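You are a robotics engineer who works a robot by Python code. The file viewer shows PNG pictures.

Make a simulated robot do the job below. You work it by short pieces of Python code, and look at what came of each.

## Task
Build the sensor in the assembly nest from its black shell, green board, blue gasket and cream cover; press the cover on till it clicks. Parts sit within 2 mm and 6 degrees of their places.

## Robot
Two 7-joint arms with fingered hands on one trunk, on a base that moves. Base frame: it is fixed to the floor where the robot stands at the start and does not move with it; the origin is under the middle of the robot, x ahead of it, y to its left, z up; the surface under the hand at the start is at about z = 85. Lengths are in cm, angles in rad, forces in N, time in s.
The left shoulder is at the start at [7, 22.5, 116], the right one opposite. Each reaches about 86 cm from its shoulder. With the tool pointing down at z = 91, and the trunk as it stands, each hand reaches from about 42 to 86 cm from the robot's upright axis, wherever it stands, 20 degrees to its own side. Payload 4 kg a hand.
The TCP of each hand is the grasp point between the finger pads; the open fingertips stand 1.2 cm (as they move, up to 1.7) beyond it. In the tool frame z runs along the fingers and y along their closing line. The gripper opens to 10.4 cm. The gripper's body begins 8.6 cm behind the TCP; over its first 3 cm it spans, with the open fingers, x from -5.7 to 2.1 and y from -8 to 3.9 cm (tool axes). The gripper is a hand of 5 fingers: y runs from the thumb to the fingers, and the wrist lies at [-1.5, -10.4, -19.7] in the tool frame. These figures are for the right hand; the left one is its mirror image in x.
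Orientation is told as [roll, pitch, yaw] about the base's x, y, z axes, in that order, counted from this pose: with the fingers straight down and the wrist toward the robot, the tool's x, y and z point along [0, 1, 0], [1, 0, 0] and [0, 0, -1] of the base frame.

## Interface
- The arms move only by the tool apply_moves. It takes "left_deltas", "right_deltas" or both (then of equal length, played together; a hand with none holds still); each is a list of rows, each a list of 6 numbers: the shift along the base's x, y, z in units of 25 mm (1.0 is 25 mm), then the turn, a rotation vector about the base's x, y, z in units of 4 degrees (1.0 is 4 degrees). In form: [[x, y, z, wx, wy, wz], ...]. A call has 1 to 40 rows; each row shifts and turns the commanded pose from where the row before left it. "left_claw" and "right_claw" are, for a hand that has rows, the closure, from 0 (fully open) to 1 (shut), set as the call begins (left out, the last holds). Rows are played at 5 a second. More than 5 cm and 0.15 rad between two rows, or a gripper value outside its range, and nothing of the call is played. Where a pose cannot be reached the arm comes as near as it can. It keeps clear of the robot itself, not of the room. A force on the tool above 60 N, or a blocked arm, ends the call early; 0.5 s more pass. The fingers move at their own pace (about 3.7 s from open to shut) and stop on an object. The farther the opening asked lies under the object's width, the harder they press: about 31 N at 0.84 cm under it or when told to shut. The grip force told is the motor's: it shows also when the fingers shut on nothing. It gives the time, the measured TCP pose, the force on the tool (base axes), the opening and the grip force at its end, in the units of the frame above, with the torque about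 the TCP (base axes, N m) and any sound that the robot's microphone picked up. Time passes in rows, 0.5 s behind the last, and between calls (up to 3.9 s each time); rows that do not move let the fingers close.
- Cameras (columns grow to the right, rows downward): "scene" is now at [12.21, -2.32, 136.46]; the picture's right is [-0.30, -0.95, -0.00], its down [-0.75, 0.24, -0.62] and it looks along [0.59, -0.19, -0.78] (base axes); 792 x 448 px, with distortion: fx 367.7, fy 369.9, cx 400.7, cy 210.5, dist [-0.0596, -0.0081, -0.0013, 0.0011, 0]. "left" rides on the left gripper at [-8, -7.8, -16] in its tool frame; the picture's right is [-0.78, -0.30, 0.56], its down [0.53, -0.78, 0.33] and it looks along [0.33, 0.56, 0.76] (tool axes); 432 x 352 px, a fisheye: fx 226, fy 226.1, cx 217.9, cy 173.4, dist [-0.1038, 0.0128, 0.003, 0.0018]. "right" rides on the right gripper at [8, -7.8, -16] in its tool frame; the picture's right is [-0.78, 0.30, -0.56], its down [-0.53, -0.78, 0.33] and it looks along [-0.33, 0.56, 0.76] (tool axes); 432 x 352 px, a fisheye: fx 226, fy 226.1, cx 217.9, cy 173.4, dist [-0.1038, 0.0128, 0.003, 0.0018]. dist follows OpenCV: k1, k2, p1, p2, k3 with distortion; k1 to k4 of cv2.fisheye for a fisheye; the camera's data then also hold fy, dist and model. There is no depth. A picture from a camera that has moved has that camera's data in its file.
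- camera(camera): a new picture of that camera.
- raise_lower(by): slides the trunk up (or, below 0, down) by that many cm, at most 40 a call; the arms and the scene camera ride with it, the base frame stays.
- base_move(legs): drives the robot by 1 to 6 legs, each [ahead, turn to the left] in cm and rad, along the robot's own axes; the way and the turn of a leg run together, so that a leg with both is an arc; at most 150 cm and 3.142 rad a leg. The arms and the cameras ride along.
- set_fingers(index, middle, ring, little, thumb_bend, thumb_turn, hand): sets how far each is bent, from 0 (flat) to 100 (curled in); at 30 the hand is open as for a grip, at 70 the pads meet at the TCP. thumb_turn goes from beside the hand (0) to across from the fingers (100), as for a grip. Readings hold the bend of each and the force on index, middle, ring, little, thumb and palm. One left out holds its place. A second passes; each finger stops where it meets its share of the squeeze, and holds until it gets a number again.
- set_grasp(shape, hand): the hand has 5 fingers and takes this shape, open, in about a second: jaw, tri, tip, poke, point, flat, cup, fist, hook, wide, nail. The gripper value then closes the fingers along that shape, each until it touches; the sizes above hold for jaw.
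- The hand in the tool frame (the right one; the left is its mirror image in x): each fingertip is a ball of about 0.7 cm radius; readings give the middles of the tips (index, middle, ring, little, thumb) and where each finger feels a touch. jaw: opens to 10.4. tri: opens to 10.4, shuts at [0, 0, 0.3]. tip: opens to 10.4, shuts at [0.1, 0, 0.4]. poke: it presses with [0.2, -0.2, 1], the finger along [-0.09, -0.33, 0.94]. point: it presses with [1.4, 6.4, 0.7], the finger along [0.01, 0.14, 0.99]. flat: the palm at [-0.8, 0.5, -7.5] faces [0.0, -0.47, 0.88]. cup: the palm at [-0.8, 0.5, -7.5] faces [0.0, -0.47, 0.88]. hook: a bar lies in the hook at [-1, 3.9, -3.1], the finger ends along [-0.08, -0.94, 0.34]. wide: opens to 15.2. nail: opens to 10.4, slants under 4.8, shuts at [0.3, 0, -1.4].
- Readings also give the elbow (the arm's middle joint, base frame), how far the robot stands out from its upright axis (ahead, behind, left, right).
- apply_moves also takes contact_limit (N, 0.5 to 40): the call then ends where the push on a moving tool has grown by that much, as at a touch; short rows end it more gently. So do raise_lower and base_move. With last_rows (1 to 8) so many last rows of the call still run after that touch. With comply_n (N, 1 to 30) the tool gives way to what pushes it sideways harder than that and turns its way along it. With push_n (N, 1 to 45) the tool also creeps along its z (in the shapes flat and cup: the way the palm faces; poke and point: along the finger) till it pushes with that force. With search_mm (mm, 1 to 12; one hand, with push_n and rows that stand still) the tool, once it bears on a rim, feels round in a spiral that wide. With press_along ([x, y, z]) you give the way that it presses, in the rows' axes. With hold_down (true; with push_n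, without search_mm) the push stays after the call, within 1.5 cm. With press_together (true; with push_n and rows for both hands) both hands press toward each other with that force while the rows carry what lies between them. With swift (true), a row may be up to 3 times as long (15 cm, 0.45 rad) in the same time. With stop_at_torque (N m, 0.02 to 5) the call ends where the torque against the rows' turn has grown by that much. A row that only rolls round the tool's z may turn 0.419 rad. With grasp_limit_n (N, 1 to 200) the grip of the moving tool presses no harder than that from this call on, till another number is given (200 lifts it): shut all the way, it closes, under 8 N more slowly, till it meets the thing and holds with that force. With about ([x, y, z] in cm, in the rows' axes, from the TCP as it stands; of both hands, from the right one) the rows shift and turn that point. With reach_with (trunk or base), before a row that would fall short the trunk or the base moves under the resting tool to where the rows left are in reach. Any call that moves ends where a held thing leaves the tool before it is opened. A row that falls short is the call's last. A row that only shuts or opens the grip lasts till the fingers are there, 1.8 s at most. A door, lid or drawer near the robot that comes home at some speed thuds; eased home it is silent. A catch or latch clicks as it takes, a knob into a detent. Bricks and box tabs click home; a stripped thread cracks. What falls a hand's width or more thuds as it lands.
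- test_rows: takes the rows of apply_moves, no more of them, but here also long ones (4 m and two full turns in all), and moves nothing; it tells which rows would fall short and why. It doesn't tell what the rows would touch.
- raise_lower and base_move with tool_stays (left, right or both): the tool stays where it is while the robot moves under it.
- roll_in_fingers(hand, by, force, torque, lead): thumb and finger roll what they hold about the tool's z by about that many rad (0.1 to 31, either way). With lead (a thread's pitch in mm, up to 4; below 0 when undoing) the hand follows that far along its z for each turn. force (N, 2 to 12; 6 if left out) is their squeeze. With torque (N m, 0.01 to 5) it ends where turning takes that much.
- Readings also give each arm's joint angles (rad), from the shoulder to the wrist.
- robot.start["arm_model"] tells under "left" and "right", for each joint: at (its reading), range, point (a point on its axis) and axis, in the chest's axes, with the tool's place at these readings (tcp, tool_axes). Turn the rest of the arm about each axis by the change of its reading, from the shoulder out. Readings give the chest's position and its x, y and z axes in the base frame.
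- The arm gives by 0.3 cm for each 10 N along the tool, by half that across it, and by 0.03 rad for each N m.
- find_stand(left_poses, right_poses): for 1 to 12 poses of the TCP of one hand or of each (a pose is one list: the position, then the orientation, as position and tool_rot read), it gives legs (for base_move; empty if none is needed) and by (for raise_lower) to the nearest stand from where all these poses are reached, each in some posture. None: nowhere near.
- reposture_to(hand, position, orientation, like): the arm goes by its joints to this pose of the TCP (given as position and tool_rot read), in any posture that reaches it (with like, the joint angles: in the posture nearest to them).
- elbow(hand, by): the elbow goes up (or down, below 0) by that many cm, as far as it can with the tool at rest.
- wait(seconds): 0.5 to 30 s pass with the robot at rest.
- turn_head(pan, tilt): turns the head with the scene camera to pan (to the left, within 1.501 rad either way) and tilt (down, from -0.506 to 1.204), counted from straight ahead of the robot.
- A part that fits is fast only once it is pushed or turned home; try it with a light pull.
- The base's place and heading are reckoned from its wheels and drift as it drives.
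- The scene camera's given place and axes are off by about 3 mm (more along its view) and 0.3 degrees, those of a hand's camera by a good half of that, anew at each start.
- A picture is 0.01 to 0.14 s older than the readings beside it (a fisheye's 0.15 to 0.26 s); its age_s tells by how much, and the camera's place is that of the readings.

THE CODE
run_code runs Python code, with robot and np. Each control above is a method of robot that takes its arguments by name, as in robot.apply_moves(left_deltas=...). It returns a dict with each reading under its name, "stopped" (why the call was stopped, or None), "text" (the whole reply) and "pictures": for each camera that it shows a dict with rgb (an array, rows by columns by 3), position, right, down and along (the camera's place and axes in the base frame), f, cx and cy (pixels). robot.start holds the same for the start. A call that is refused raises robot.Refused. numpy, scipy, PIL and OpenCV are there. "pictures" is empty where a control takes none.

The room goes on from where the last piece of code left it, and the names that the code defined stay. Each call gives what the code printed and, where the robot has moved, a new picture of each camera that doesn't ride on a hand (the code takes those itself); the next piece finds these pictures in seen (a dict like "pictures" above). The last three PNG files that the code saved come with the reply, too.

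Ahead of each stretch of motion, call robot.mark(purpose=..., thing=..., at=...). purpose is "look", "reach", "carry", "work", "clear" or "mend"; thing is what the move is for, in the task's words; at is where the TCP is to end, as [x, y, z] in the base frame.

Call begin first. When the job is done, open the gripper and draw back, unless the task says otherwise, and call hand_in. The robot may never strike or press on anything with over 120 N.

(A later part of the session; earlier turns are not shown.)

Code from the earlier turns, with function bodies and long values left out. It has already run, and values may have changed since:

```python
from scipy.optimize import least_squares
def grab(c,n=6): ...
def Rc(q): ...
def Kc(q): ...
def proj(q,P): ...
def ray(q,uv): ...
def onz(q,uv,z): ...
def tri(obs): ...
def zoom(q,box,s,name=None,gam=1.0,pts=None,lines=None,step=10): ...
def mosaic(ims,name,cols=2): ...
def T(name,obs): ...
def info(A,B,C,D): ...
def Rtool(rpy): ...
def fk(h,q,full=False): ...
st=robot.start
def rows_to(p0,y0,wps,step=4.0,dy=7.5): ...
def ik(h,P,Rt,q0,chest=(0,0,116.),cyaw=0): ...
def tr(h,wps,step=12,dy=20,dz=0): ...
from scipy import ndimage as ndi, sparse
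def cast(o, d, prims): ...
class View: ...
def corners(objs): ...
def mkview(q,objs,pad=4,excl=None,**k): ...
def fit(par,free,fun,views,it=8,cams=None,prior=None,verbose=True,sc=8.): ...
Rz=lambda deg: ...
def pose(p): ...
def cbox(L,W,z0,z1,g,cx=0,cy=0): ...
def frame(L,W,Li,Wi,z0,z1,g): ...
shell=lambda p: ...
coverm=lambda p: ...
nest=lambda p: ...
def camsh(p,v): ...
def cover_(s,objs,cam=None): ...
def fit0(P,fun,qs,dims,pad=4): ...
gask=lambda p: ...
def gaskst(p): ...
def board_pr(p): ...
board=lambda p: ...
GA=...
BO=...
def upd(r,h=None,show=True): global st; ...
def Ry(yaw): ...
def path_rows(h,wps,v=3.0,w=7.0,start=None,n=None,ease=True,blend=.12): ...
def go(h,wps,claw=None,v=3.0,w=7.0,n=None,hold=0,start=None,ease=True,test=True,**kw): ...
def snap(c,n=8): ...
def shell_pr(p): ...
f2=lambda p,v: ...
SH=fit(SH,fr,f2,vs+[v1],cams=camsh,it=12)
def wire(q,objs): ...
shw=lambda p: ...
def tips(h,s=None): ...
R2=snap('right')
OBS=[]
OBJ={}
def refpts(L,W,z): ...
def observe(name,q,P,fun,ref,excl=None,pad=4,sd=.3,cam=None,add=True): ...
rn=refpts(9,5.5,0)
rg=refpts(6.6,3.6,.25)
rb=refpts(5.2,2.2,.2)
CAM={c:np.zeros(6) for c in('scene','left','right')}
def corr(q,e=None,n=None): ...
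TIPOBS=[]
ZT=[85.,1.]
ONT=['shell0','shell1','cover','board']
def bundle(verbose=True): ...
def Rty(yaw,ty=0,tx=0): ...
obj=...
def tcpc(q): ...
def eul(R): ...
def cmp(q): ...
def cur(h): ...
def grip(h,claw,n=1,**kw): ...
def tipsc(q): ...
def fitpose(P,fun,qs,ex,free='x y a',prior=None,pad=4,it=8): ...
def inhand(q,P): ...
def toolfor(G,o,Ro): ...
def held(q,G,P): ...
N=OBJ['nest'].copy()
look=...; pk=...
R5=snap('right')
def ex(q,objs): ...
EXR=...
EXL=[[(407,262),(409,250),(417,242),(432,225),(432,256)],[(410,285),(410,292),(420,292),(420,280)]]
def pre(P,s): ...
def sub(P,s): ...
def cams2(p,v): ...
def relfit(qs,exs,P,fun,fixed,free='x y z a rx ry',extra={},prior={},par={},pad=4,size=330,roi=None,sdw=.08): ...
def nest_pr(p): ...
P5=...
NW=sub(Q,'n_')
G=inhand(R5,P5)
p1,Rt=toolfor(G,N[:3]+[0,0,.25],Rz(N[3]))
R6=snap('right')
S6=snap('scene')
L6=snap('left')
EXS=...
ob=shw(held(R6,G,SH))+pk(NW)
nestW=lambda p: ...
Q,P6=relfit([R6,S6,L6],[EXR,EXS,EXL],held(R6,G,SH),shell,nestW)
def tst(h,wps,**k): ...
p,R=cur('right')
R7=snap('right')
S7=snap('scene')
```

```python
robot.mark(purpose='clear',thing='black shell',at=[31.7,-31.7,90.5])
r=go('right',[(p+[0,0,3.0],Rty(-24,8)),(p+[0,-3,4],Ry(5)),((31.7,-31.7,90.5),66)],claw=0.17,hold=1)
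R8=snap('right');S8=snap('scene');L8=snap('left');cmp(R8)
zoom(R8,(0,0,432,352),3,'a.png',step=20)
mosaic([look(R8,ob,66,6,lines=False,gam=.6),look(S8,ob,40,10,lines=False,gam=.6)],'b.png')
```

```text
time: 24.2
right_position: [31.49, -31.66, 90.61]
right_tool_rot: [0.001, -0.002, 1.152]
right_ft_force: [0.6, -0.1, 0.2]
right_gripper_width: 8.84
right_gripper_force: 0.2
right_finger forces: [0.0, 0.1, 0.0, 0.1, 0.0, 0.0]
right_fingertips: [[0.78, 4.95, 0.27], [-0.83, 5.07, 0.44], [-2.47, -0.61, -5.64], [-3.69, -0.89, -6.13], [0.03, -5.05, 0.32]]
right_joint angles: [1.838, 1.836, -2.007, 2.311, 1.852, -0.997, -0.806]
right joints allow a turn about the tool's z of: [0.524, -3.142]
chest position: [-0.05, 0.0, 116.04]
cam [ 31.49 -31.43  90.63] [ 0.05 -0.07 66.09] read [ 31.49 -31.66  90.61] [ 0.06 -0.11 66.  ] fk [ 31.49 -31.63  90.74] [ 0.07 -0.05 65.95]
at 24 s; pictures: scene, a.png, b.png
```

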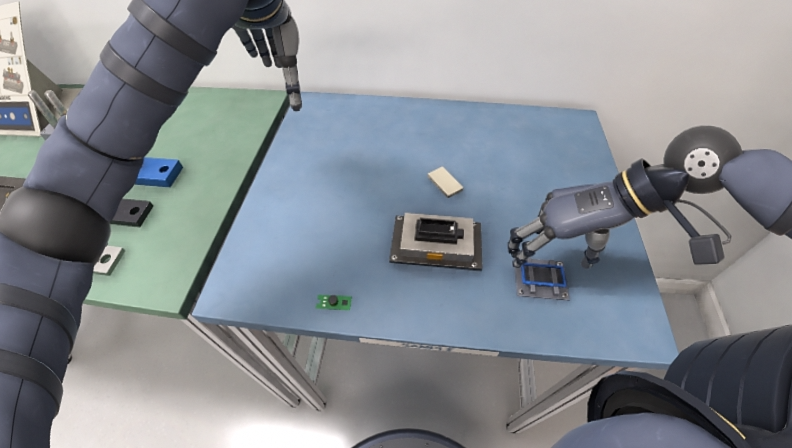

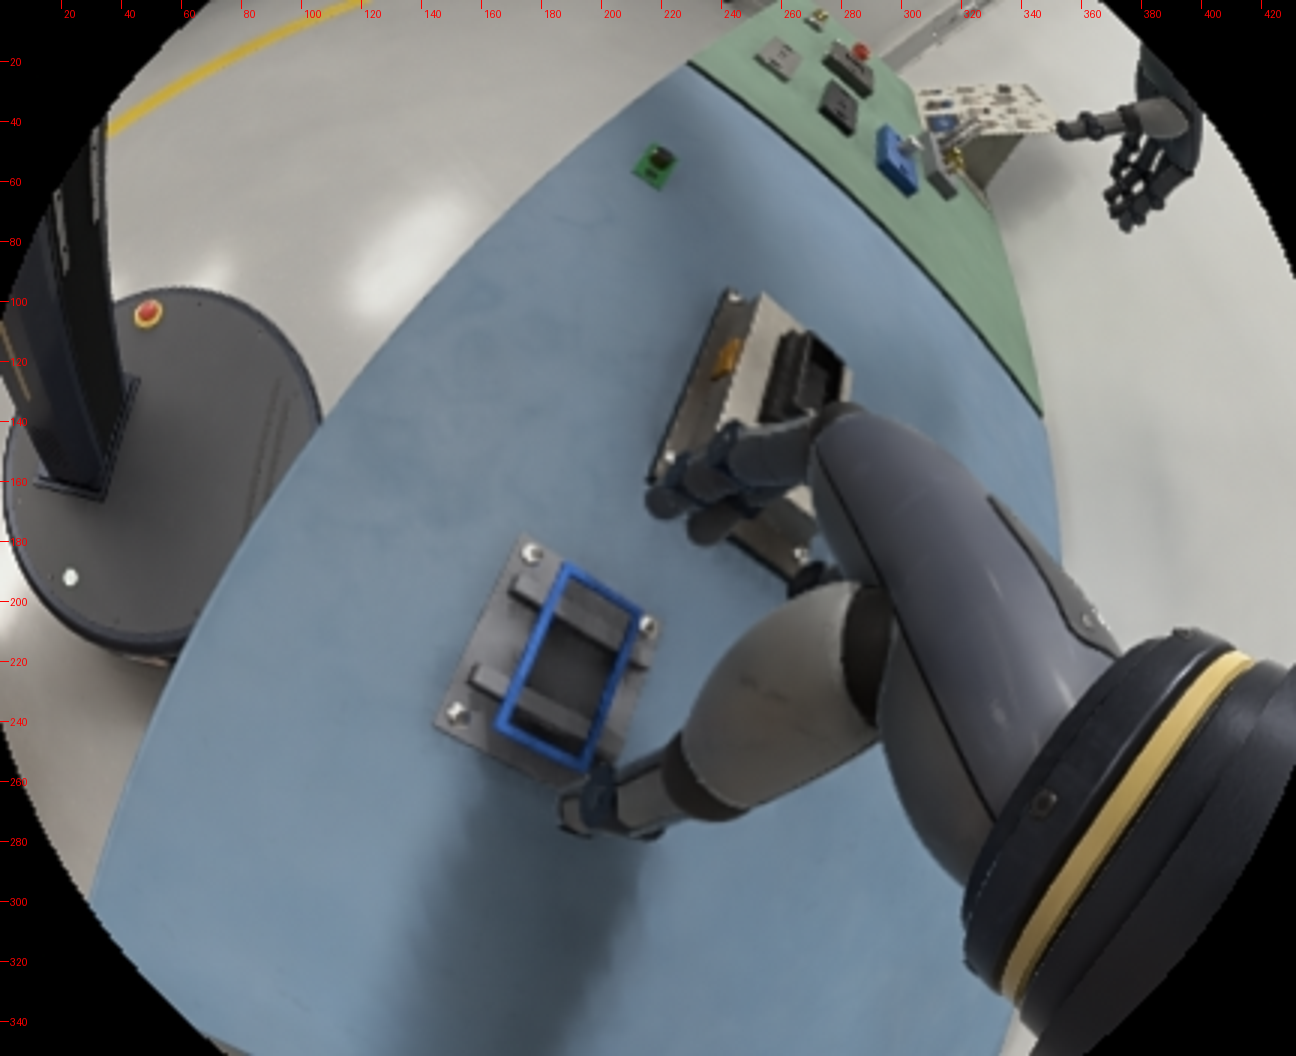

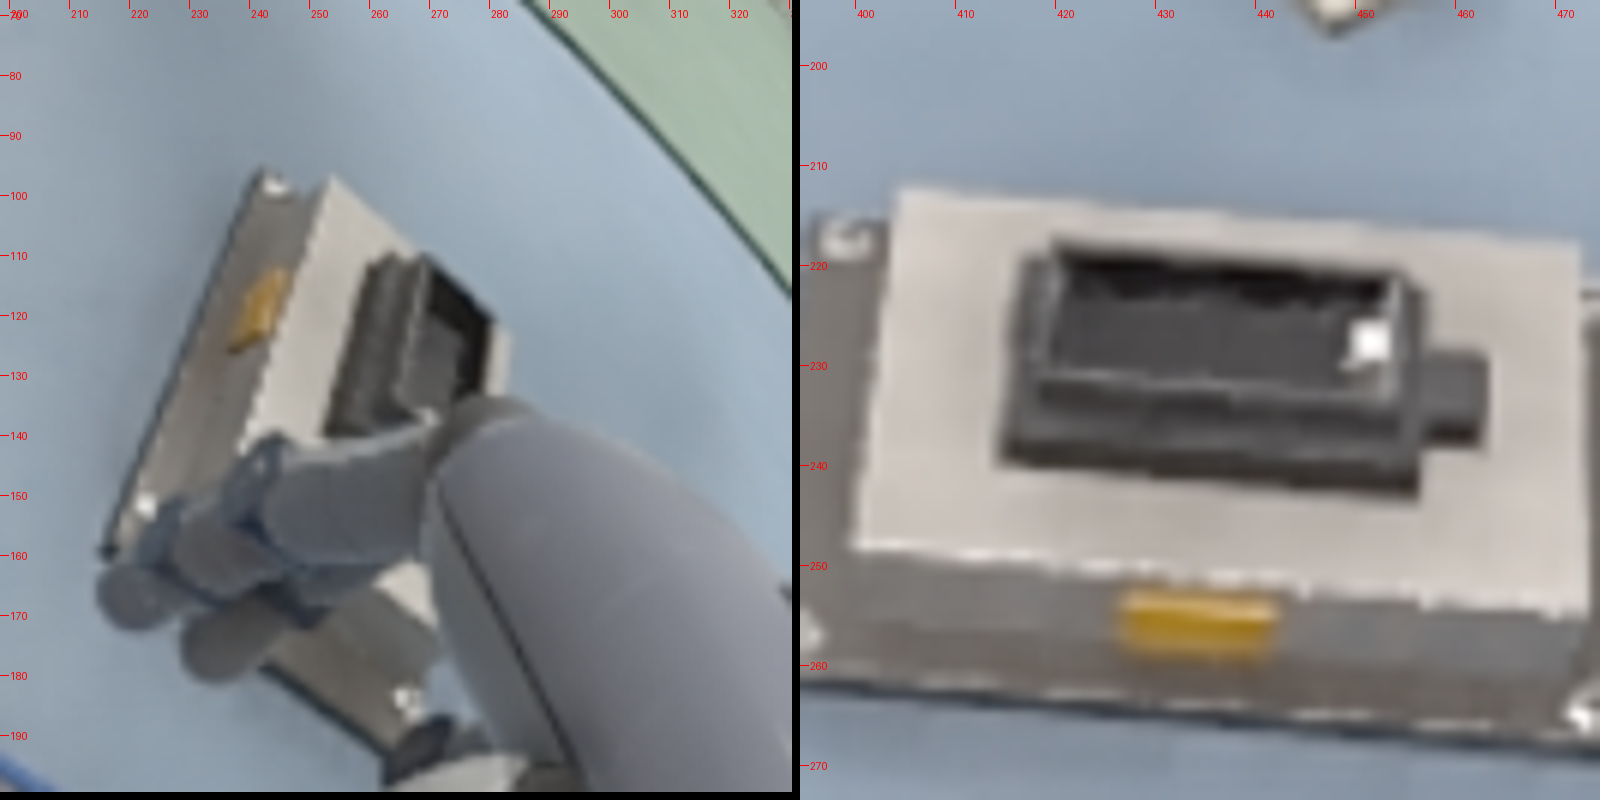

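```python
EX8=[[(212,165),(219,157),(224,152),(236,148),(238,141),(245,138),(252,140),(267,137),(273,133),(283,132),(300,140),(330,170),(300,220),(255,205),(262,188),(272,184),(269,161),(258,165),(244,179),(228,184)]]
Q,PS=relfit([R8,S8,L8],[EX8,None,None],dict(P6,rx=0,ry=0,z=87.75),shell,nestW,extra={'o_'+k:.04 for k in 'h1 h2 Lr Wr hf t px ph pl pw c1'.split()},size=420)
ims=[observe('nest',R5,NW,lambda p:nest(p)+shell(dict(P5,x=P5['x']+p['x']-NW['x'],y=P5['y']+p['y']-NW['y'],z=P5['z']+p['z']-NW['z'])),rn,cam=corr(R5),excl=EXR),
observe('nest',R8,NW,lambda p:nest(p)+shell(dict(PS,x=PS['x']+p['x']-NW['x'],y=PS['y']+p['y']-NW['y'],z=PS['z']+p['z']-NW['z'])),rn,cam=corr(R8),excl=EX8),
observe('gask',R8,obj('gask',GA),gaskst,rg,cam=corr(R8),excl=[[(183,262),(194,257),(197,252),(206,253),(222,245),(222,285),(183,285)]]),
observe('board',R8,obj('board',BO),board,rb,cam=corr(R8))]
bundle(False)
B=OBJ['board']
robot.mark(purpose='reach',thing='green board',at=[37.7,0.35,86.5])
upd(robot.set_grasp(shape='tip',hand='left'),'left')
r=go('left',[((41,.3,94),58),((B[0],B[1],88.8),63)],claw=0.68,hold=1,v=2.6,w=6)
if r:
    L9=snap('left');S9=snap('scene');R9=snap('right');cmp(L9)
    ob=board(obj('board',BO))[:1]
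    q=corr(L9)
    mosaic([zoom(q,(130,130,310,290),5,gam=.7,lines=wire(q,ob),pts=proj(q,tipsc(L9))),look(S9,ob,40,9,lines=False),look(R9,ob,40,9,lines=False)],'a.png')
```

```text
rms 8.83 it 5 {'cu0': 0.389, 'cv0': 0.191, 'cw0': 0.084, 'cz0': -0.07, 'cu1': 0.008, 'cv1': -0.014, 'cw1': -0.008, 'cz1': 0.063, 'cu2': 0.023, 'cv2': 0.025, 'cw2': 0.076, 'cz2': 0.114, 'o_x': 43.094, 'o_y': -18.054, 'o_z': 87.745, 'o_a': -114.042, 'o_rx': -0.114, 'o_ry': -0.58, 'o_h1': 1.349, 'o_h2': 2.327, 'o_Lr': 5.684, 'o_Wr': 2.765, 'o_hf': 1.173, 'o_t': 0.23, 'o_px': 2.336, 'o_ph': 2.105, 'o_pl': 0.497, 'o_pw': 0.655, 'o_c1': 1.195}
in nest frame u,v,z [ 0.06  0.02 -0.44] yaw -0.28 rx,ry -0.1 -0.6
nest right {'x': 43.15, 'y': -17.99, 'z': 88.19, 'a': -113.8, 'dd': 0.08}
nest right {'x': 42.59, 'y': -17.92, 'z': 88.19, 'a': -113.73, 'dd': 0.0}
gask right {'x': 31.48, 'y': -31.47, 'z': 86.37, 'a': -113.82, 'dd': 0.31}
board right {'x': 37.25, 'y': 0.39, 'z': 85.27, 'a': 70.13, 'dd': 0.03}
scene [-0.08 -0.13 -0.56] [ 0.06 -0.02 -0.09] sd [0.16 0.15 0.15]
left [ 0.04  0.13 -0.  ] [-0.29 -0.06 -0.06] sd [0.1  0.1  0.13]
right [-0.05  0.07 -0.18] [ 0.11 -0.   -0.1 ] sd [0.08 0.07 0.1 ]
shell0 [  69.1   -24.3    85.2  -171.83   -0.  ] sd [0.08 0.06 0.15 0.55]
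cover [  55.02  -24.61   85.27 -165.03   -0.01] sd [0.05 0.04 0.13 0.35]
nest [  42.95  -18.     88.07 -113.7    -0.  ] sd [0.05 0.05 0.14 0.2 ]
gask [  31.58  -31.62   86.3  -113.86   -0.01] sd [0.05 0.04 0.15 0.31]
board [37.48  0.36 85.2  70.14 -0.  ] sd [0.07 0.08 0.14 0.53]
shell1 [  76.21  -28.38   85.28 -173.29   -0.01] sd [0.05 0.06 0.15 0.31]
table 85.24 0.14 cost 31.8
time: 25.1
left_position: [61.03, -1.5, 108.1]
left_tool_rot: [0.001, 0.002, 0.002]
left_ft_force: [0.4, 0.5, 0.5]
left_gripper_width: 10.14
left_gripper_force: 0.0
left_finger forces: [0.1, 0.1, 0.0, 0.0, 0.1, 0.0]
left_fingertips: [[0.06, 5.6, 0.37], [0.85, -0.35, -4.38], [2.43, -0.84, -5.13], [3.67, -0.96, -5.5], [0.04, -5.87, 0.18]]
left_joint angles: [1.372, 0.077, -0.899, 1.454, 0.618, -1.855, 0.925]
chest position: [-0.05, 0.01, 116.04]
time: 29.0
left_position: [37.51, 0.38, 88.77]
left_tool_rot: [0.005, 0.004, 1.099]
left_ft_force: [0.0, -0.3, -0.5]
left_gripper_width: 3.27
left_gripper_force: 0.0
left_finger forces: [0.0, 0.0, 0.1, 0.0, 0.0, 0.0]
left_fingertips: [[0.0, 2.41, 0.41], [0.85, -0.38, -4.65], [2.51, -0.75, -5.51], [3.62, -0.79, -6.28], [-0.03, -2.55, 0.34]]
left_joint angles: [1.545, 0.01, -1.785, 1.918, 1.395, -2.018, 3.007]
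left joints allow a turn about the tool's z of: [2.618, 0.0]
chest position: [-0.06, 0.0, 116.02]
cam [37.6   0.38 88.82] [ 0.25  0.15 62.87] read [37.51  0.38 88.77] [ 0.29  0.23 62.97] fk [37.43  0.29 88.86] [ 0.27  0.11 62.94]
at 29 s; pictures: scene, fit.png, a.png
```

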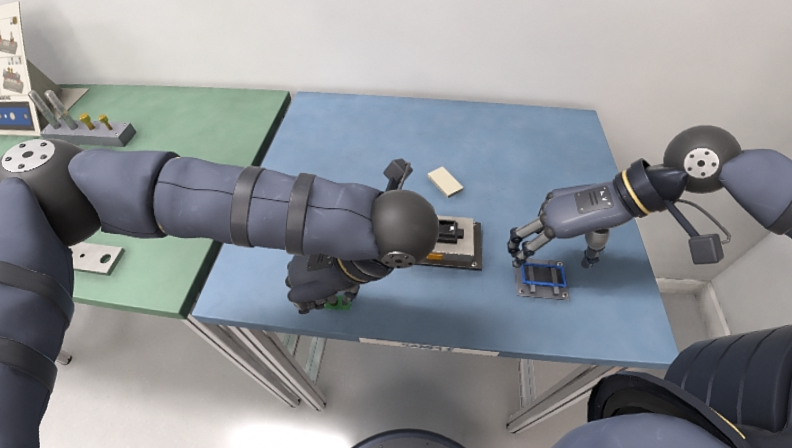

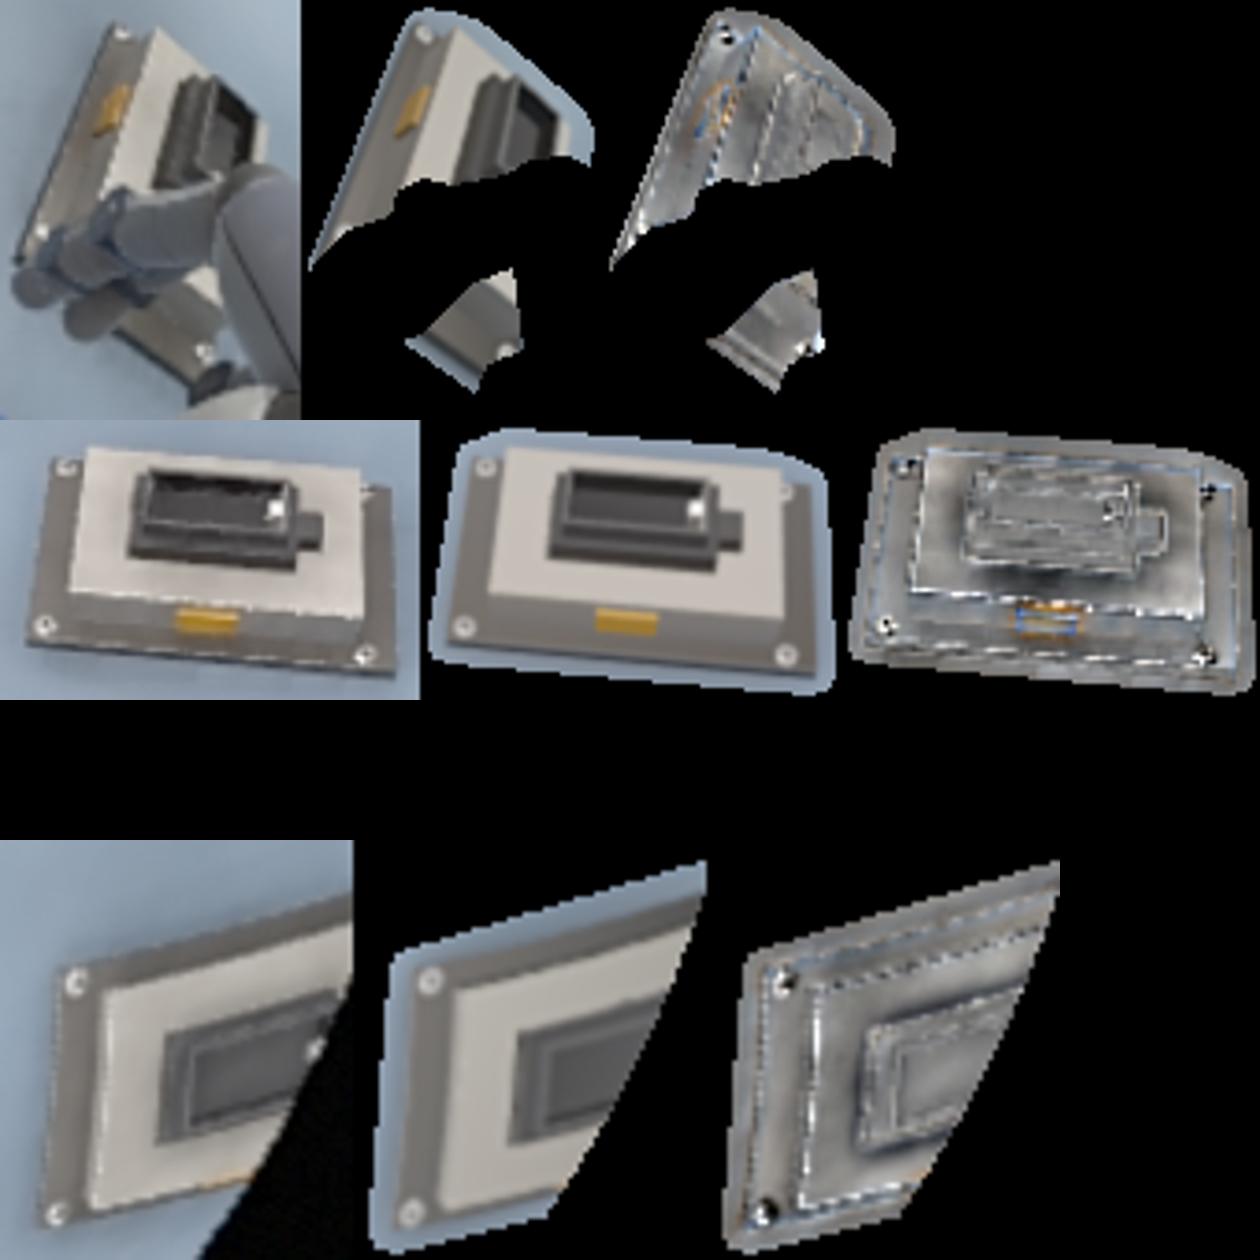

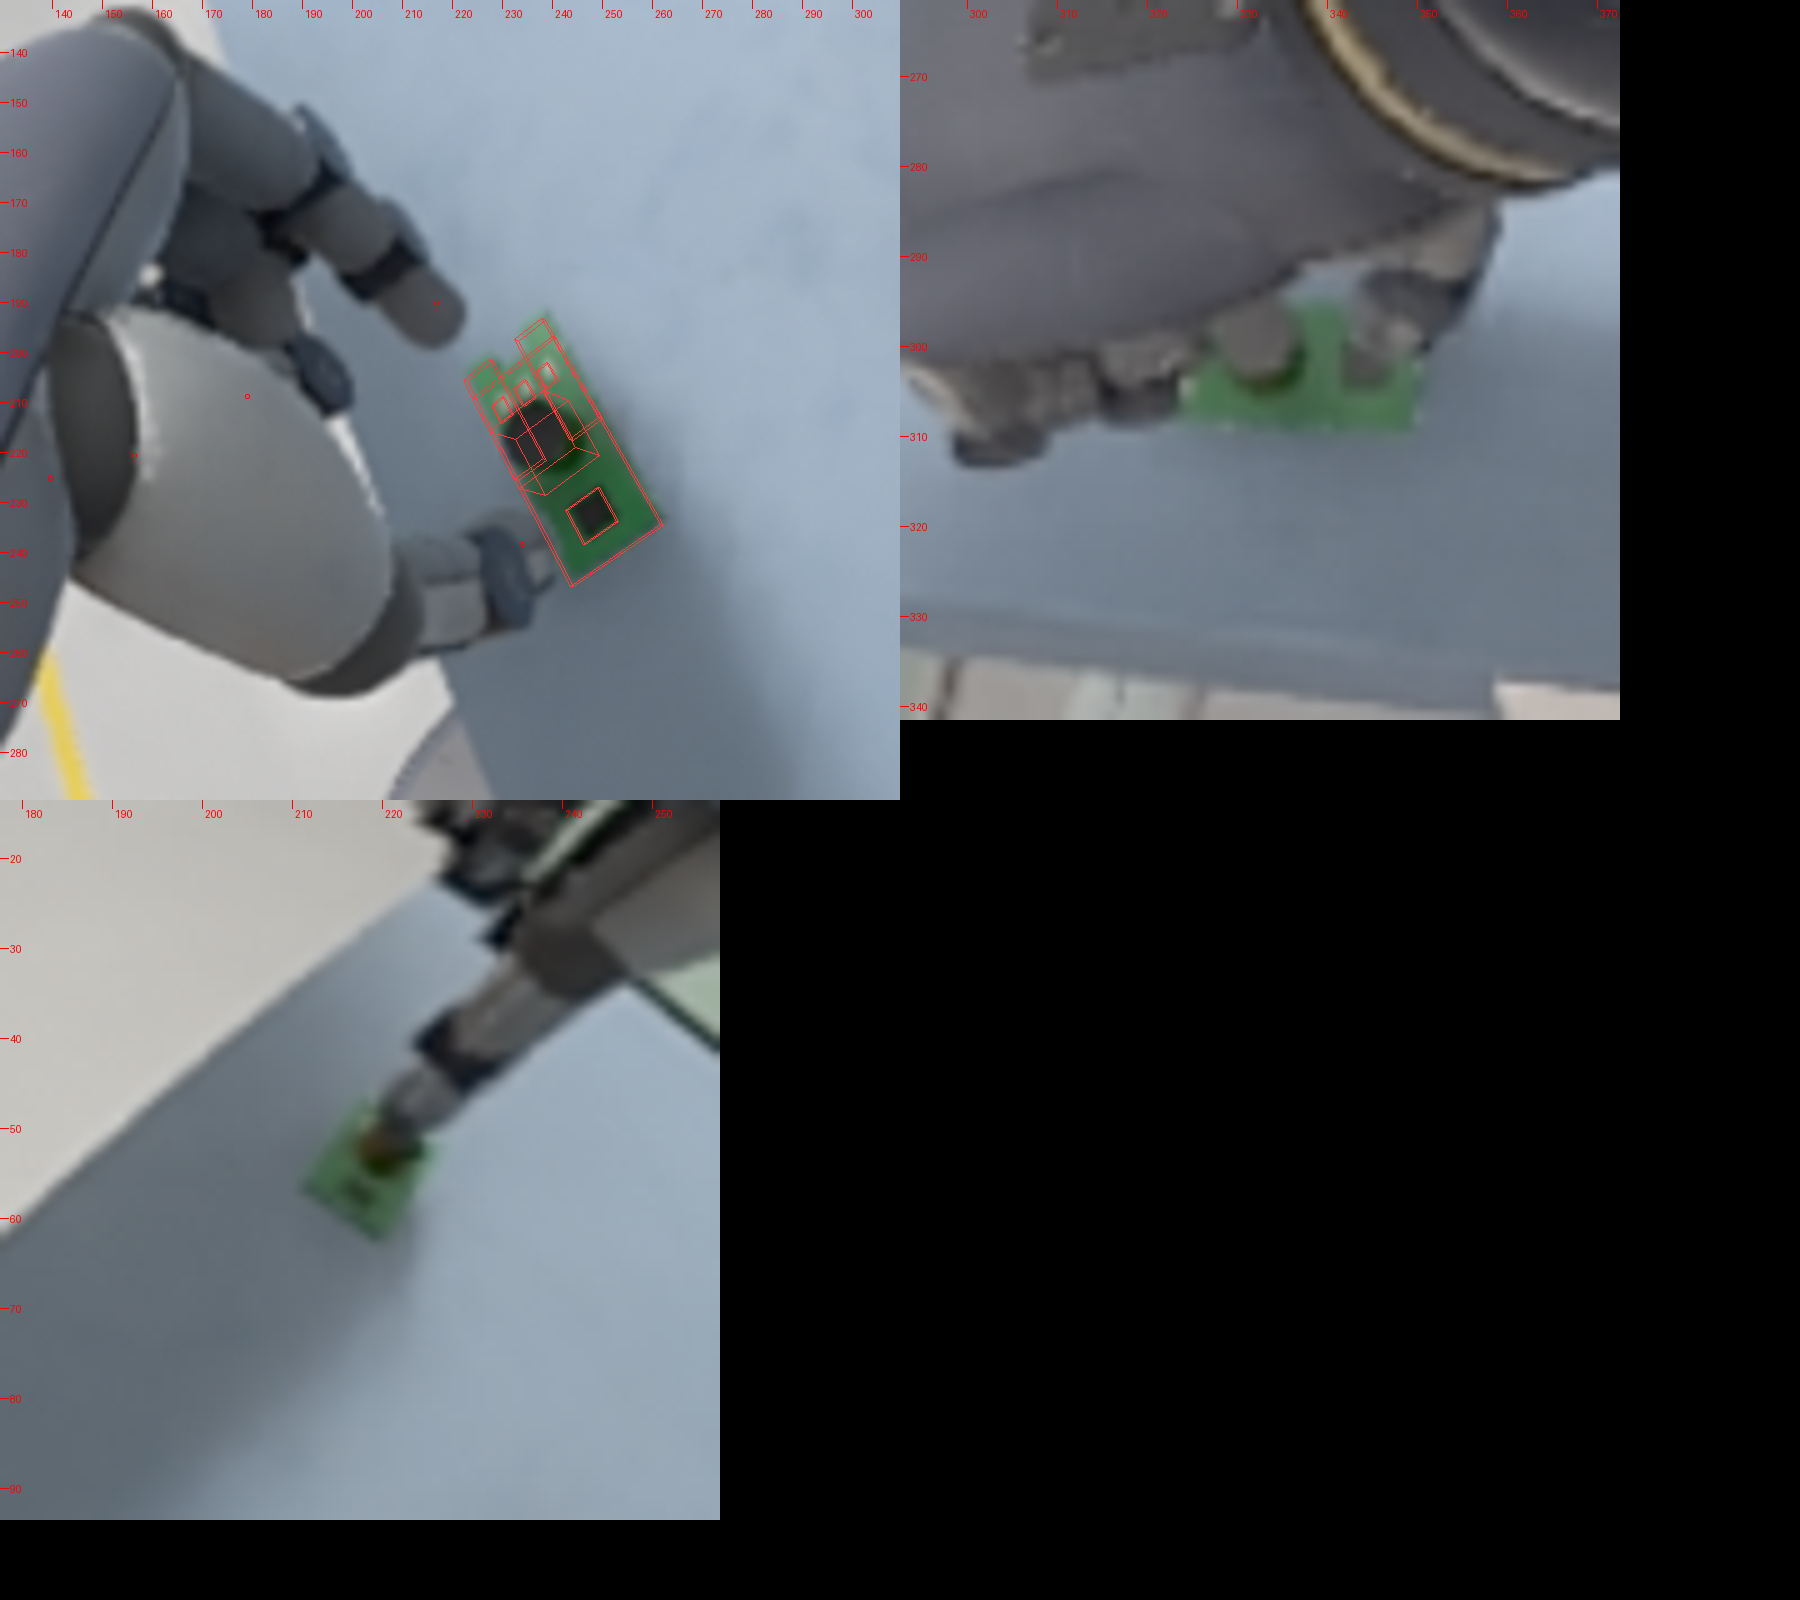

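```python
def circfit(q,c,r,a0,a1):
    I=q['rgb'];c=np.array(c,float)
    for it in range(3):
        pts=[]
        for a in np.radians(np.linspace(a0,a1,25)):
            d=np.array([np.cos(a),np.sin(a)]);t=np.linspace(r-2.5,r+2.5,51);P=c+t[:,None]*d
            v=np.stack([ndi.map_coordinates(I[...,k],[P[:,1],P[:,0]],order=1) for k in range(3)],1)
            g=ndi.gaussian_filter1d(np.linalg.norm(np.gradient(v,axis=0),axis=1),5);pts.append(P[np.argmax(g)])
        pts=np.array(pts);s=least_squares(lambda x:np.r_[np.linalg.norm(pts-x[:2],axis=1)-x[2],(x[2]-r)*.5],[*c,r],loss='soft_l1',f_scale=.3);c=s.x[:2]
    return s.x
def circ(c): a=np.linspace(0,6.283,40);return np.c_[c[0]+c[2]*np.cos(a),c[1]+c[2]*np.sin(a)]
ci=circfit(L9,(215.3,192.3),7,-35,125);ct=circfit(L9,(232.5,239.5),8,-130,-10)
print(ci,ct,proj(corr(L9),tipsc(L9))[[0,4]])
c1=circfit(R2,(218,177),7,60,215);c2=circfit(R2,(232,186.5),7,45,200);c3=circfit(R2,(199,253.5),8.5,170,300)
print(c1,c2,c3,proj(corr(R2),tipsc(R2))[[0,1,4]])
d1=circfit(R8,(221,166),6.7,60,215);d2=circfit(R8,(235,175),6.5,60,200)
print(d1,d2,proj(corr(R8),tipsc(R8))[[0,1]])
EXL9=[[(222,234),(232,229),(236,233),(239,239),(241,246),(238,258),(215,258)],[(205,185),(224,185),(224,196),(217,201),(205,201)]]
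PB,im=fitpose(obj('board',BO),board,[corr(L9)],[EXL9],'x y a L W nl nw kx ky kr kh cs chx sx')
mosaic([zoom(L9,(200,175,270,260),10,gam=.7,lines=[circ(ci),circ(ct)]),im[0]],'a.png')
```

```text
[215.7  192.32   7.04] [233.26 238.17   7.82] [[216.74 190.26]
 [233.93 238.32]]
[215.95 176.35   5.53] [232.14 186.03   7.01] [199.47 254.35   9.07] [[215.68 176.13]
 [231.38 185.93]
 [197.81 252.59]]
[221.18 166.21   6.7 ] [234.56 175.48   6.26] [[221.55 166.46]
 [233.2  174.87]]
rms 6.20 it 2 {'x': 37.613, 'y': 0.402, 'a': 69.621, 'L': 5.141, 'W': 2.129, 'nl': 0.545, 'nw': 0.856, 'kx': -0.066, 'ky': -0.024, 'kr': 0.697, 'kh': 1.236, 'cs': 0.883, 'chx': -1.699, 'sx': 1.435}
at 29 s; pictures: a.png
```

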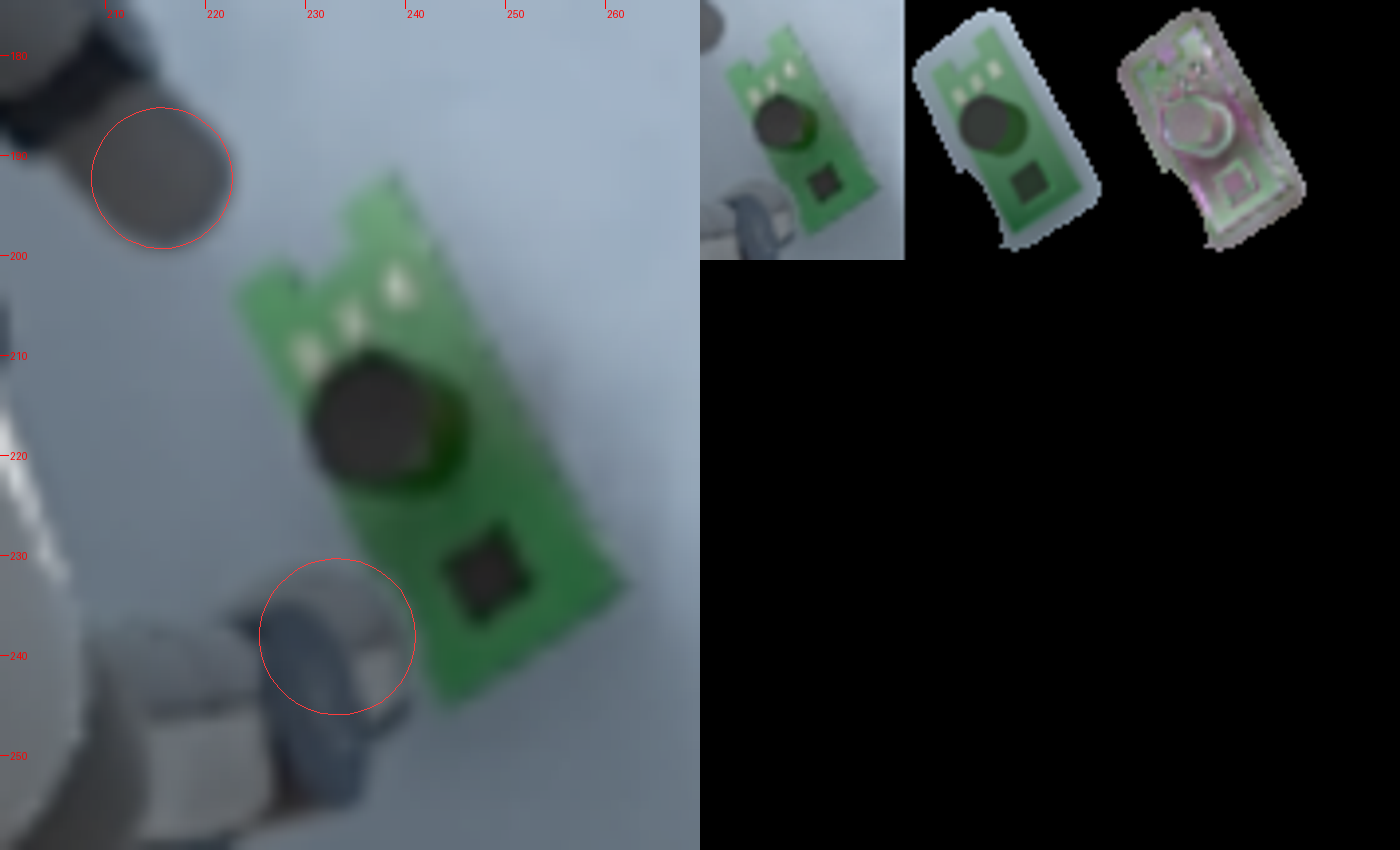

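```python
import inspect
TIPOBS+= [(L9,tipsc(L9)[[0,4]],np.array([ci[:2],ct[:2]]),1.2),(R2,tipsc(R2)[[1,4]],np.array([c2[:2],c3[:2]]),1.2),(R8,tipsc(R8)[[0,1]],np.array([d1[:2],d2[:2]]),1.2)]
def bundle(verbose=True):
    names=list(OBJ);cs=list(CAM);qs={id(o['q']):o['q']['cam'] for o in OBS}
    def un(x):
        return {c:x[6*i:6*i+6] for i,c in enumerate(cs)},{n:x[18+5*i:23+5*i] for i,n in enumerate(names)},{k:x[18+5*len(names)+6*i:][:6] for i,k in enumerate(qs)},x[-1]
    def f(x,det=False):
        C,O,N,zt=un(x);r=[]
        for o in OBS:
            p=O[o['name']];e=proj(corr(o['q'],C[o['q']['cam']],N[id(o['q'])]),p[:3]+(o['ref']*(1+p[4]))@Rz(p[3]).T)-o['uv']
            if det: print(o['name'],o['q']['cam'],e.mean(0),round(e.std(),2),N[id(o['q'])][:3])
            r.append(e.ravel()/o['sd']/1.5)
        for q,P,uv,sd in TIPOBS:
            e=proj(corr(q,C[q['cam']]),P)-uv;r.append(e.ravel()/sd)
            if det: print('tip',q['cam'],e.ravel())
        for c in cs: r.append(C[c]/(np.array([.25,.25,.4,.004,.004,.004])*(1 if c=='scene' else .6)))
        for n in names:
            r.append([O[n][4]/.015])
            if n in ONT: r.append([(O[n][2]-zt)/.07])
        for k in qs: r.append(N[k]/np.array([.04]*3+[.0008]*3)/(1 if qs[k]=='scene' else 2))
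        r.append([(zt-ZT[0])/ZT[1]])
        return np.concatenate(r)
    x0=np.r_[np.concatenate([CAM[c] for c in cs]),np.concatenate([OBJ[n] for n in names]),np.zeros(6*len(qs)),85.2]
    s=least_squares(f,x0,x_scale='jac',loss='soft_l1',f_scale=2);C,O,N,zt=un(s.x);sd=un(np.sqrt(np.diag(np.linalg.inv(s.jac.T@s.jac))))
    CAM.update(C);OBJ.update(O)
    if verbose: f(s.x,True)
    for c in cs: print(c,C[c][:3],np.degrees(C[c][3:]),'sd',sd[0][c][:3])
    for n in names: print(n,O[n],'sd',sd[1][n][:4])
    print('table',round(zt,2),round(sd[3],2),'cost',round(s.cost,1))
BO.update(L=5.15,W=2.15,nl=.55,nw=.85,kx=0,ky=0,kr=.7,kh=1.2,cs=.85,chx=-1.68)
observe('board',L9,obj('board',BO),board,rb,cam=corr(L9),excl=EXL9)
bundle(True)
PB,im=fitpose(obj('board',BO),board,[corr(L9)],[EXL9],'x y a')
tg=np.array([PB['x'],PB['y'],PB['z']])+Ry(58)@[0,.04,0];print(tg)
r=go('left',[(tg+[0,0,2.0],58)],claw=.74,v=.8,w=2.5,hold=1)
L10=snap('left');cmp(L10)
EXL10=[[(220,230),(231,227),(237,229),(239,236),(240,243),(236,256),(215,256)],[(205,187),(222,187),(225,194),(224,200),(218,203),(205,203)]]
PB,im=fitpose(PB,board,[corr(L10)],[EXL10],'x y a')
print('knob in tool frame',inhand(L10,PB)[0])
mosaic([zoom(L10,(190,170,270,260),9,gam=.7,pts=proj(corr(L10),tipsc(L10))),im[0]],'a.png')
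```

```text
board left {'x': 37.6, 'y': 0.38, 'z': 85.2, 'a': 69.52, 'dd': 0.0}
shell0 scene [-0.06 -0.07] 0.07 [0.   0.01 0.01]
cover scene [0.04 0.03] 0.07 [0.   0.01 0.01]
nest scene [0.01 0.22] 0.13 [0.   0.01 0.01]
shell0 left [0.06 0.07] 0.06 [ 0.    0.02 -0.02]
cover left [-0.08 -0.03] 0.04 [ 0.    0.02 -0.02]
nest left [-0.17 -0.16] 0.13 [ 0.    0.02 -0.02]
shell0 right [ 0.06 -0.  ] 0.08 [-0.03  0.02 -0.01]
cover right [-0.13  0.01] 0.08 [-0.03  0.02 -0.01]
nest right [-0.24  0.07] 0.16 [-0.03  0.02 -0.01]
gask scene [ 0.08 -0.13] 0.18 [0.   0.01 0.01]
gask right [ 0.23 -0.12] 0.2 [-0.03  0.02 -0.01]
board scene [-0.11 -0.06] 0.11 [0.   0.01 0.01]
board left [0.09 0.11] 0.09 [ 0.    0.02 -0.02]
shell1 right [-0.06  0.05] 0.14 [ 0.05  0.02 -0.02]
cover right [ 0.01 -0.07] 0.08 [ 0.05  0.02 -0.02]
nest right [ 0.07 -0.13] 0.1 [ 0.05  0.02 -0.02]
shell1 scene [ 0.04 -0.01] 0.08 [-0. -0.  0.]
shell1 right [ 0.02 -0.04] 0.07 [-0.   -0.09  0.02]
shell1 scene [0.03 0.01] 0.08 [-0. -0. -0.]
nest right [-0.02  0.04] 0.05 [-0.06  0.03 -0.01]
nest right [0.34 0.16] 0.21 [0.07 0.01 0.04]
gask right [-0.17 -0.14] 0.08 [0.07 0.01 0.04]
board right [0.   0.08] 0.05 [0.07 0.01 0.04]
board left [0.   0.03] 0.07 [-0.03 -0.03 -0.01]
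tip left [ 0.36 -1.46  0.03  0.96]
tip right [-0.05  0.42 -0.86 -0.68]
tip right [ 1.    0.68 -0.69 -0.19]
scene [-0.11 -0.14 -0.36] [ 0.07 -0.    0.08] sd [0.17 0.15 0.16]
left [0.1  0.13 0.09] [-0.14 -0.04 -0.02] sd [0.07 0.08 0.12]
right [-0.12 -0.02 -0.06] [ 0.    0.03 -0.  ] sd [0.06 0.06 0.09]
shell0 [  69.16  -24.33   85.11 -171.96   -0.  ] sd [0.09 0.07 0.12 0.55]
cover [  55.09  -24.62   85.16 -165.18   -0.01] sd [0.06 0.05 0.11 0.34]
nest [  43.03  -17.97   87.98 -113.86   -0.  ] sd [0.06 0.05 0.11 0.2 ]
gask [  31.65  -31.54   86.19 -114.07   -0.01] sd [0.07 0.06 0.13 0.31]
board [37.64  0.38 85.12 69.69 -0.  ] sd [0.07 0.08 0.11 0.37]
shell1 [  76.28  -28.49   85.15 -173.43   -0.01] sd [0.07 0.08 0.12 0.31]
table 85.13 0.11 cost 21.6
rms 6.37 it 0 {'x': 37.675, 'y': 0.42, 'a': 69.491}
[37.7   0.45 85.12]
time: 31.1
left_position: [37.42, 0.33, 87.11]
left_tool_rot: [-0.003, 0.0, 1.018]
left_ft_force: [-0.1, 0.0, -0.4]
left_gripper_width: 2.65
left_gripper_force: 0.0
left_finger forces: [0.0, 0.0, 0.0, 0.0, 0.0, 0.1]
left_fingertips: [[-0.01, 2.01, 0.42], [0.85, -0.38, -4.65], [2.51, -0.75, -5.51], [3.63, -0.81, -6.07], [0.02, -2.2, 0.33]]
left_joint angles: [1.611, -0.012, -1.897, 1.939, 1.381, -1.888, 2.976]
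left joints allow a turn about the tool's z of: [2.618, 0.0]
chest position: [-0.05, 0.01, 116.1]
cam [37.62  0.41 87.08] [-0.06  0.04 58.09] read [37.42  0.33 87.11] [-0.17  0.   58.33] fk [37.53  0.31 87.09] [-0.18  0.06 58.28]
rms 7.37 it 0 {'x': 37.766, 'y': 0.289, 'a': 70.048}
knob in tool frame [-0.19 -0.03  1.96]
at 31 s; pictures: scene, a.png
```

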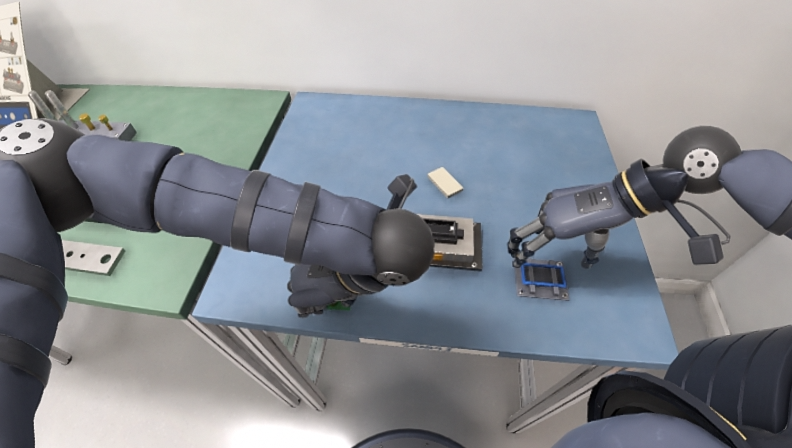

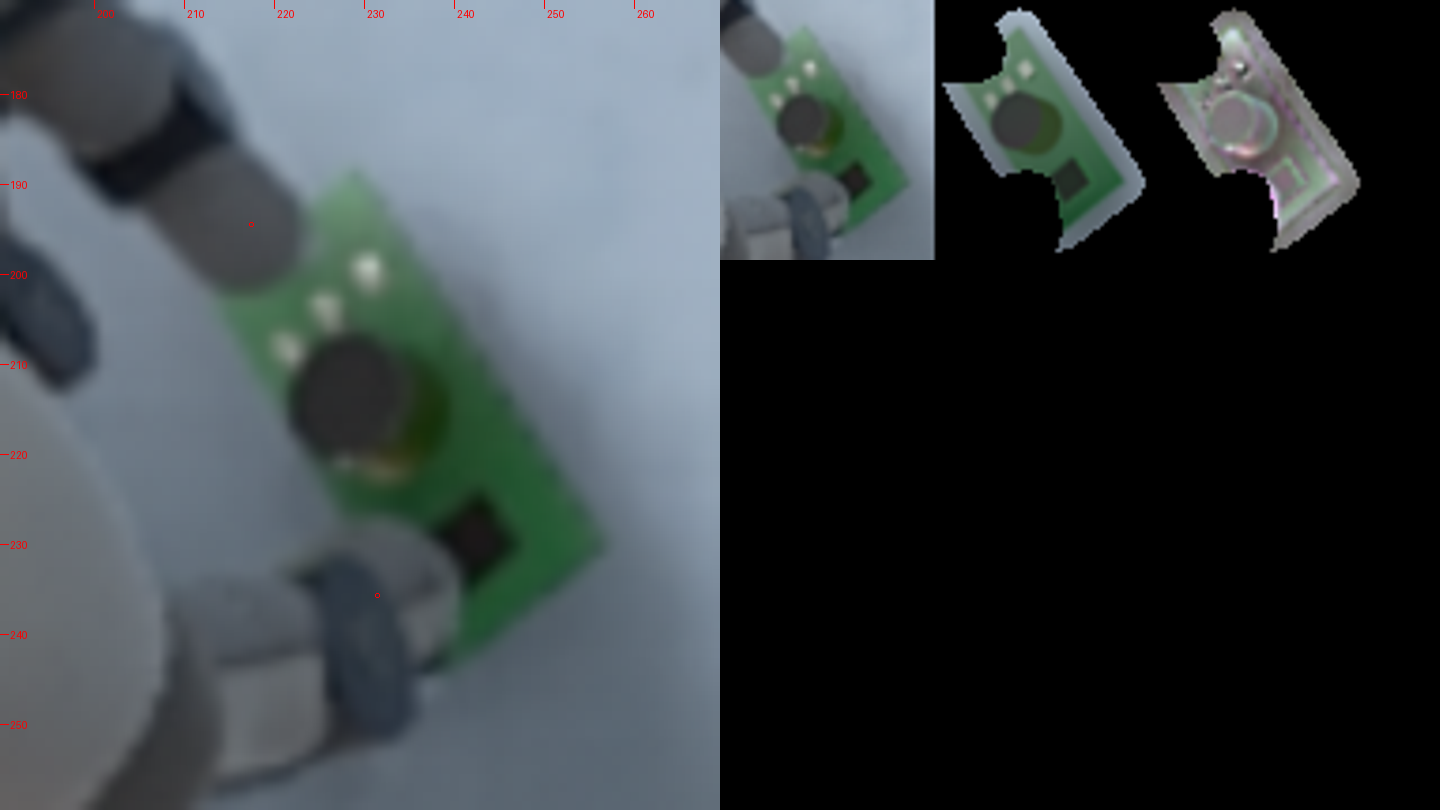

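```python
p,R=tcpc(L10);d=R@[-.17,.05,0]
r=go('left',[(p+d-[0,0,.3],None),(p+d-[0,0,.95],None)],v=.13,ease=False,hold=1,contact_limit=1.8)
L11=snap('left');cmp(L11)
PB,im=fitpose(PB,board,[corr(L11)],[EXL10],'x y a')
print('knob in tool frame',inhand(L11,PB)[0])
mosaic([zoom(L11,(190,170,270,260),9,gam=.7,pts=proj(corr(L11),tipsc(L11))),im[0]],'a.png')
```

```text
time: 33.1
left_position: [37.67, 0.17, 86.47]
left_tool_rot: [-0.003, -0.002, 1.016]
left_ft_force: [-0.2, 0.9, 0.5]
left_gripper_width: 2.64
left_gripper_force: 0.1
left_finger forces: [0.6, 0.0, 0.0, 0.1, 0.0, 0.1]
left_fingertips: [[-0.01, 2.01, 0.42], [0.85, -0.38, -4.65], [2.51, -0.75, -5.51], [3.63, -0.81, -6.07], [0.02, -2.2, 0.33]]
left_touch: [[-0.27, 2.29, 1.29], -, -, -, -]
left_joint angles: [1.637, -0.03, -1.943, 1.927, 1.396, -1.836, 2.979]
left joints allow a turn about the tool's z of: [6.283, 0.0]
chest position: [-0.0, -0.03, 116.01]
stopped in row 8 (left hand): the force on the tool changed by as much as was asked; the commanded pose now lies on the row's line, as far along as the tool got
cam [37.9   0.34 86.38] [-0.16 -0.03 58.07] read [37.67  0.17 86.47] [-0.17 -0.11 58.21] fk [37.66  0.33 86.31] [ 0.   -0.05 58.17]
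rms 6.05 it 0 {'x': 37.74, 'y': 0.296, 'a': 69.244}
knob in tool frame [ 0.11 -0.12  1.26]
at 33 s; pictures: scene, a.png
```

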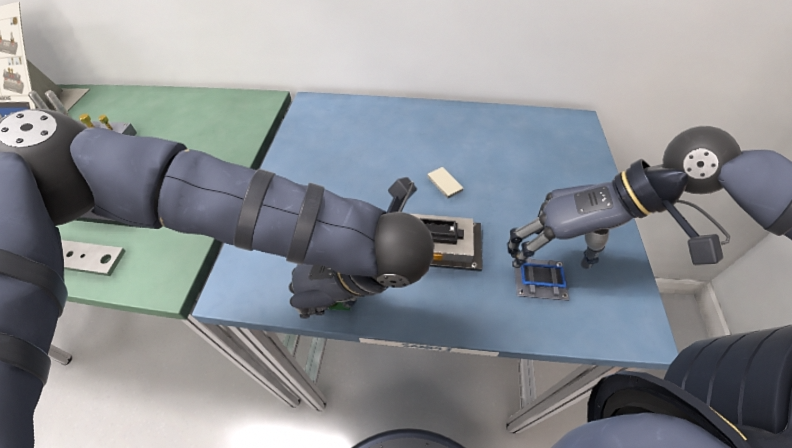

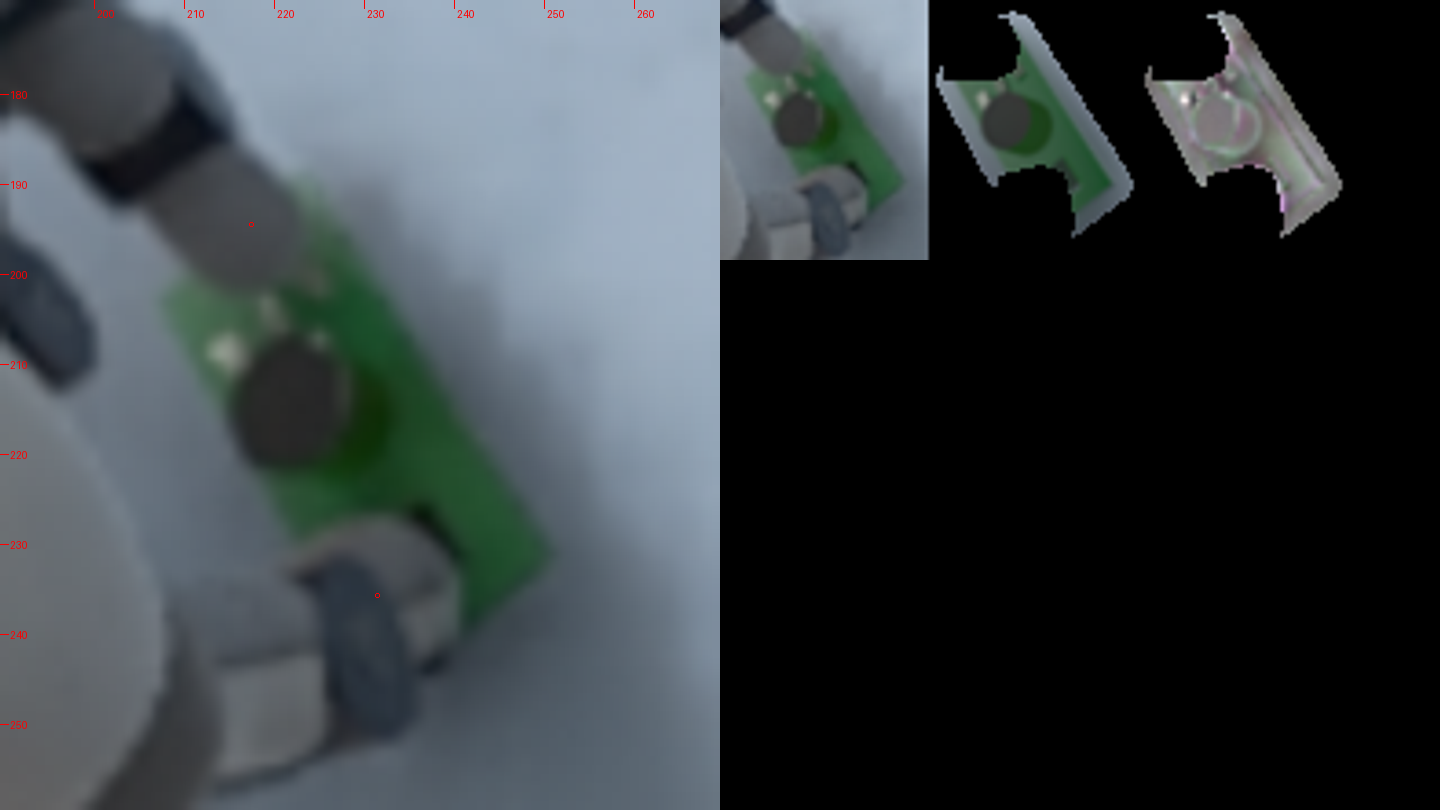

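```python
ZT=[85.12,.07]
p,R=tcpc(L11);d=R@[.06,-.03,-.12]
r=go('left',[(p+d,None)],claw=1.0,n=1,hold=7,grasp_limit_n=6)
L12=snap('left');cmp(L12)
EXL12=[[(216,227),(226,220),(232,221),(237,227),(238,238),(234,250),(205,250),(205,228)],[(205,190),(220,190),(226,198),(226,204),(219,208),(212,206),(205,198)]]
PB,im=fitpose(PB,board,[corr(L12)],[EXL12],'x y a')
print('knob in tool frame',inhand(L12,PB)[0])
mosaic([zoom(L12,(190,170,270,260),9,gam=.7,pts=proj(corr(L12),tipsc(L12))),im[0]],'a.png')
```

```text
time: 35.2
left_position: [37.6, 0.25, 86.54]
left_tool_rot: [-0.003, 0.0, 1.016]
left_ft_force: [0.6, -0.4, 0.7]
left_mean force: [-0.18, -0.1, 0.2]
left_gripper_width: 0.82
left_gripper_force: 6.2
left_finger forces: [5.7, 0.0, 0.1, 0.1, 5.9, 0.0]
left_fingertips: [[-0.19, 0.97, 0.36], [0.94, -0.37, -5.63], [2.45, -0.71, -6.39], [3.61, -0.84, -6.9], [0.01, -1.44, 0.36]]
left_touch: [[-0.18, 0.47, 0.44], -, -, -, [0.04, -0.88, 0.34]]
left_joint angles: [1.639, -0.028, -1.939, 1.932, 1.398, -1.838, 2.983]
right_mean force: [0.12, -0.07, 0.07]
left joints allow a turn about the tool's z of: [6.283, 0.0]
chest position: [0.01, -0.04, 116.01]
cam [37.8   0.48 86.47] [-0.04 -0.1  58.16] read [37.6   0.25 86.54] [-0.17  0.   58.21] fk [37.59  0.33 86.47] [-0.13  0.03 58.24]
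rms 9.57 it 0 {'x': 37.6, 'y': 0.219, 'a': 69.751}
knob in tool frame [ 0.03 -0.33  1.35]
at 35 s; pictures: scene, a.png
```

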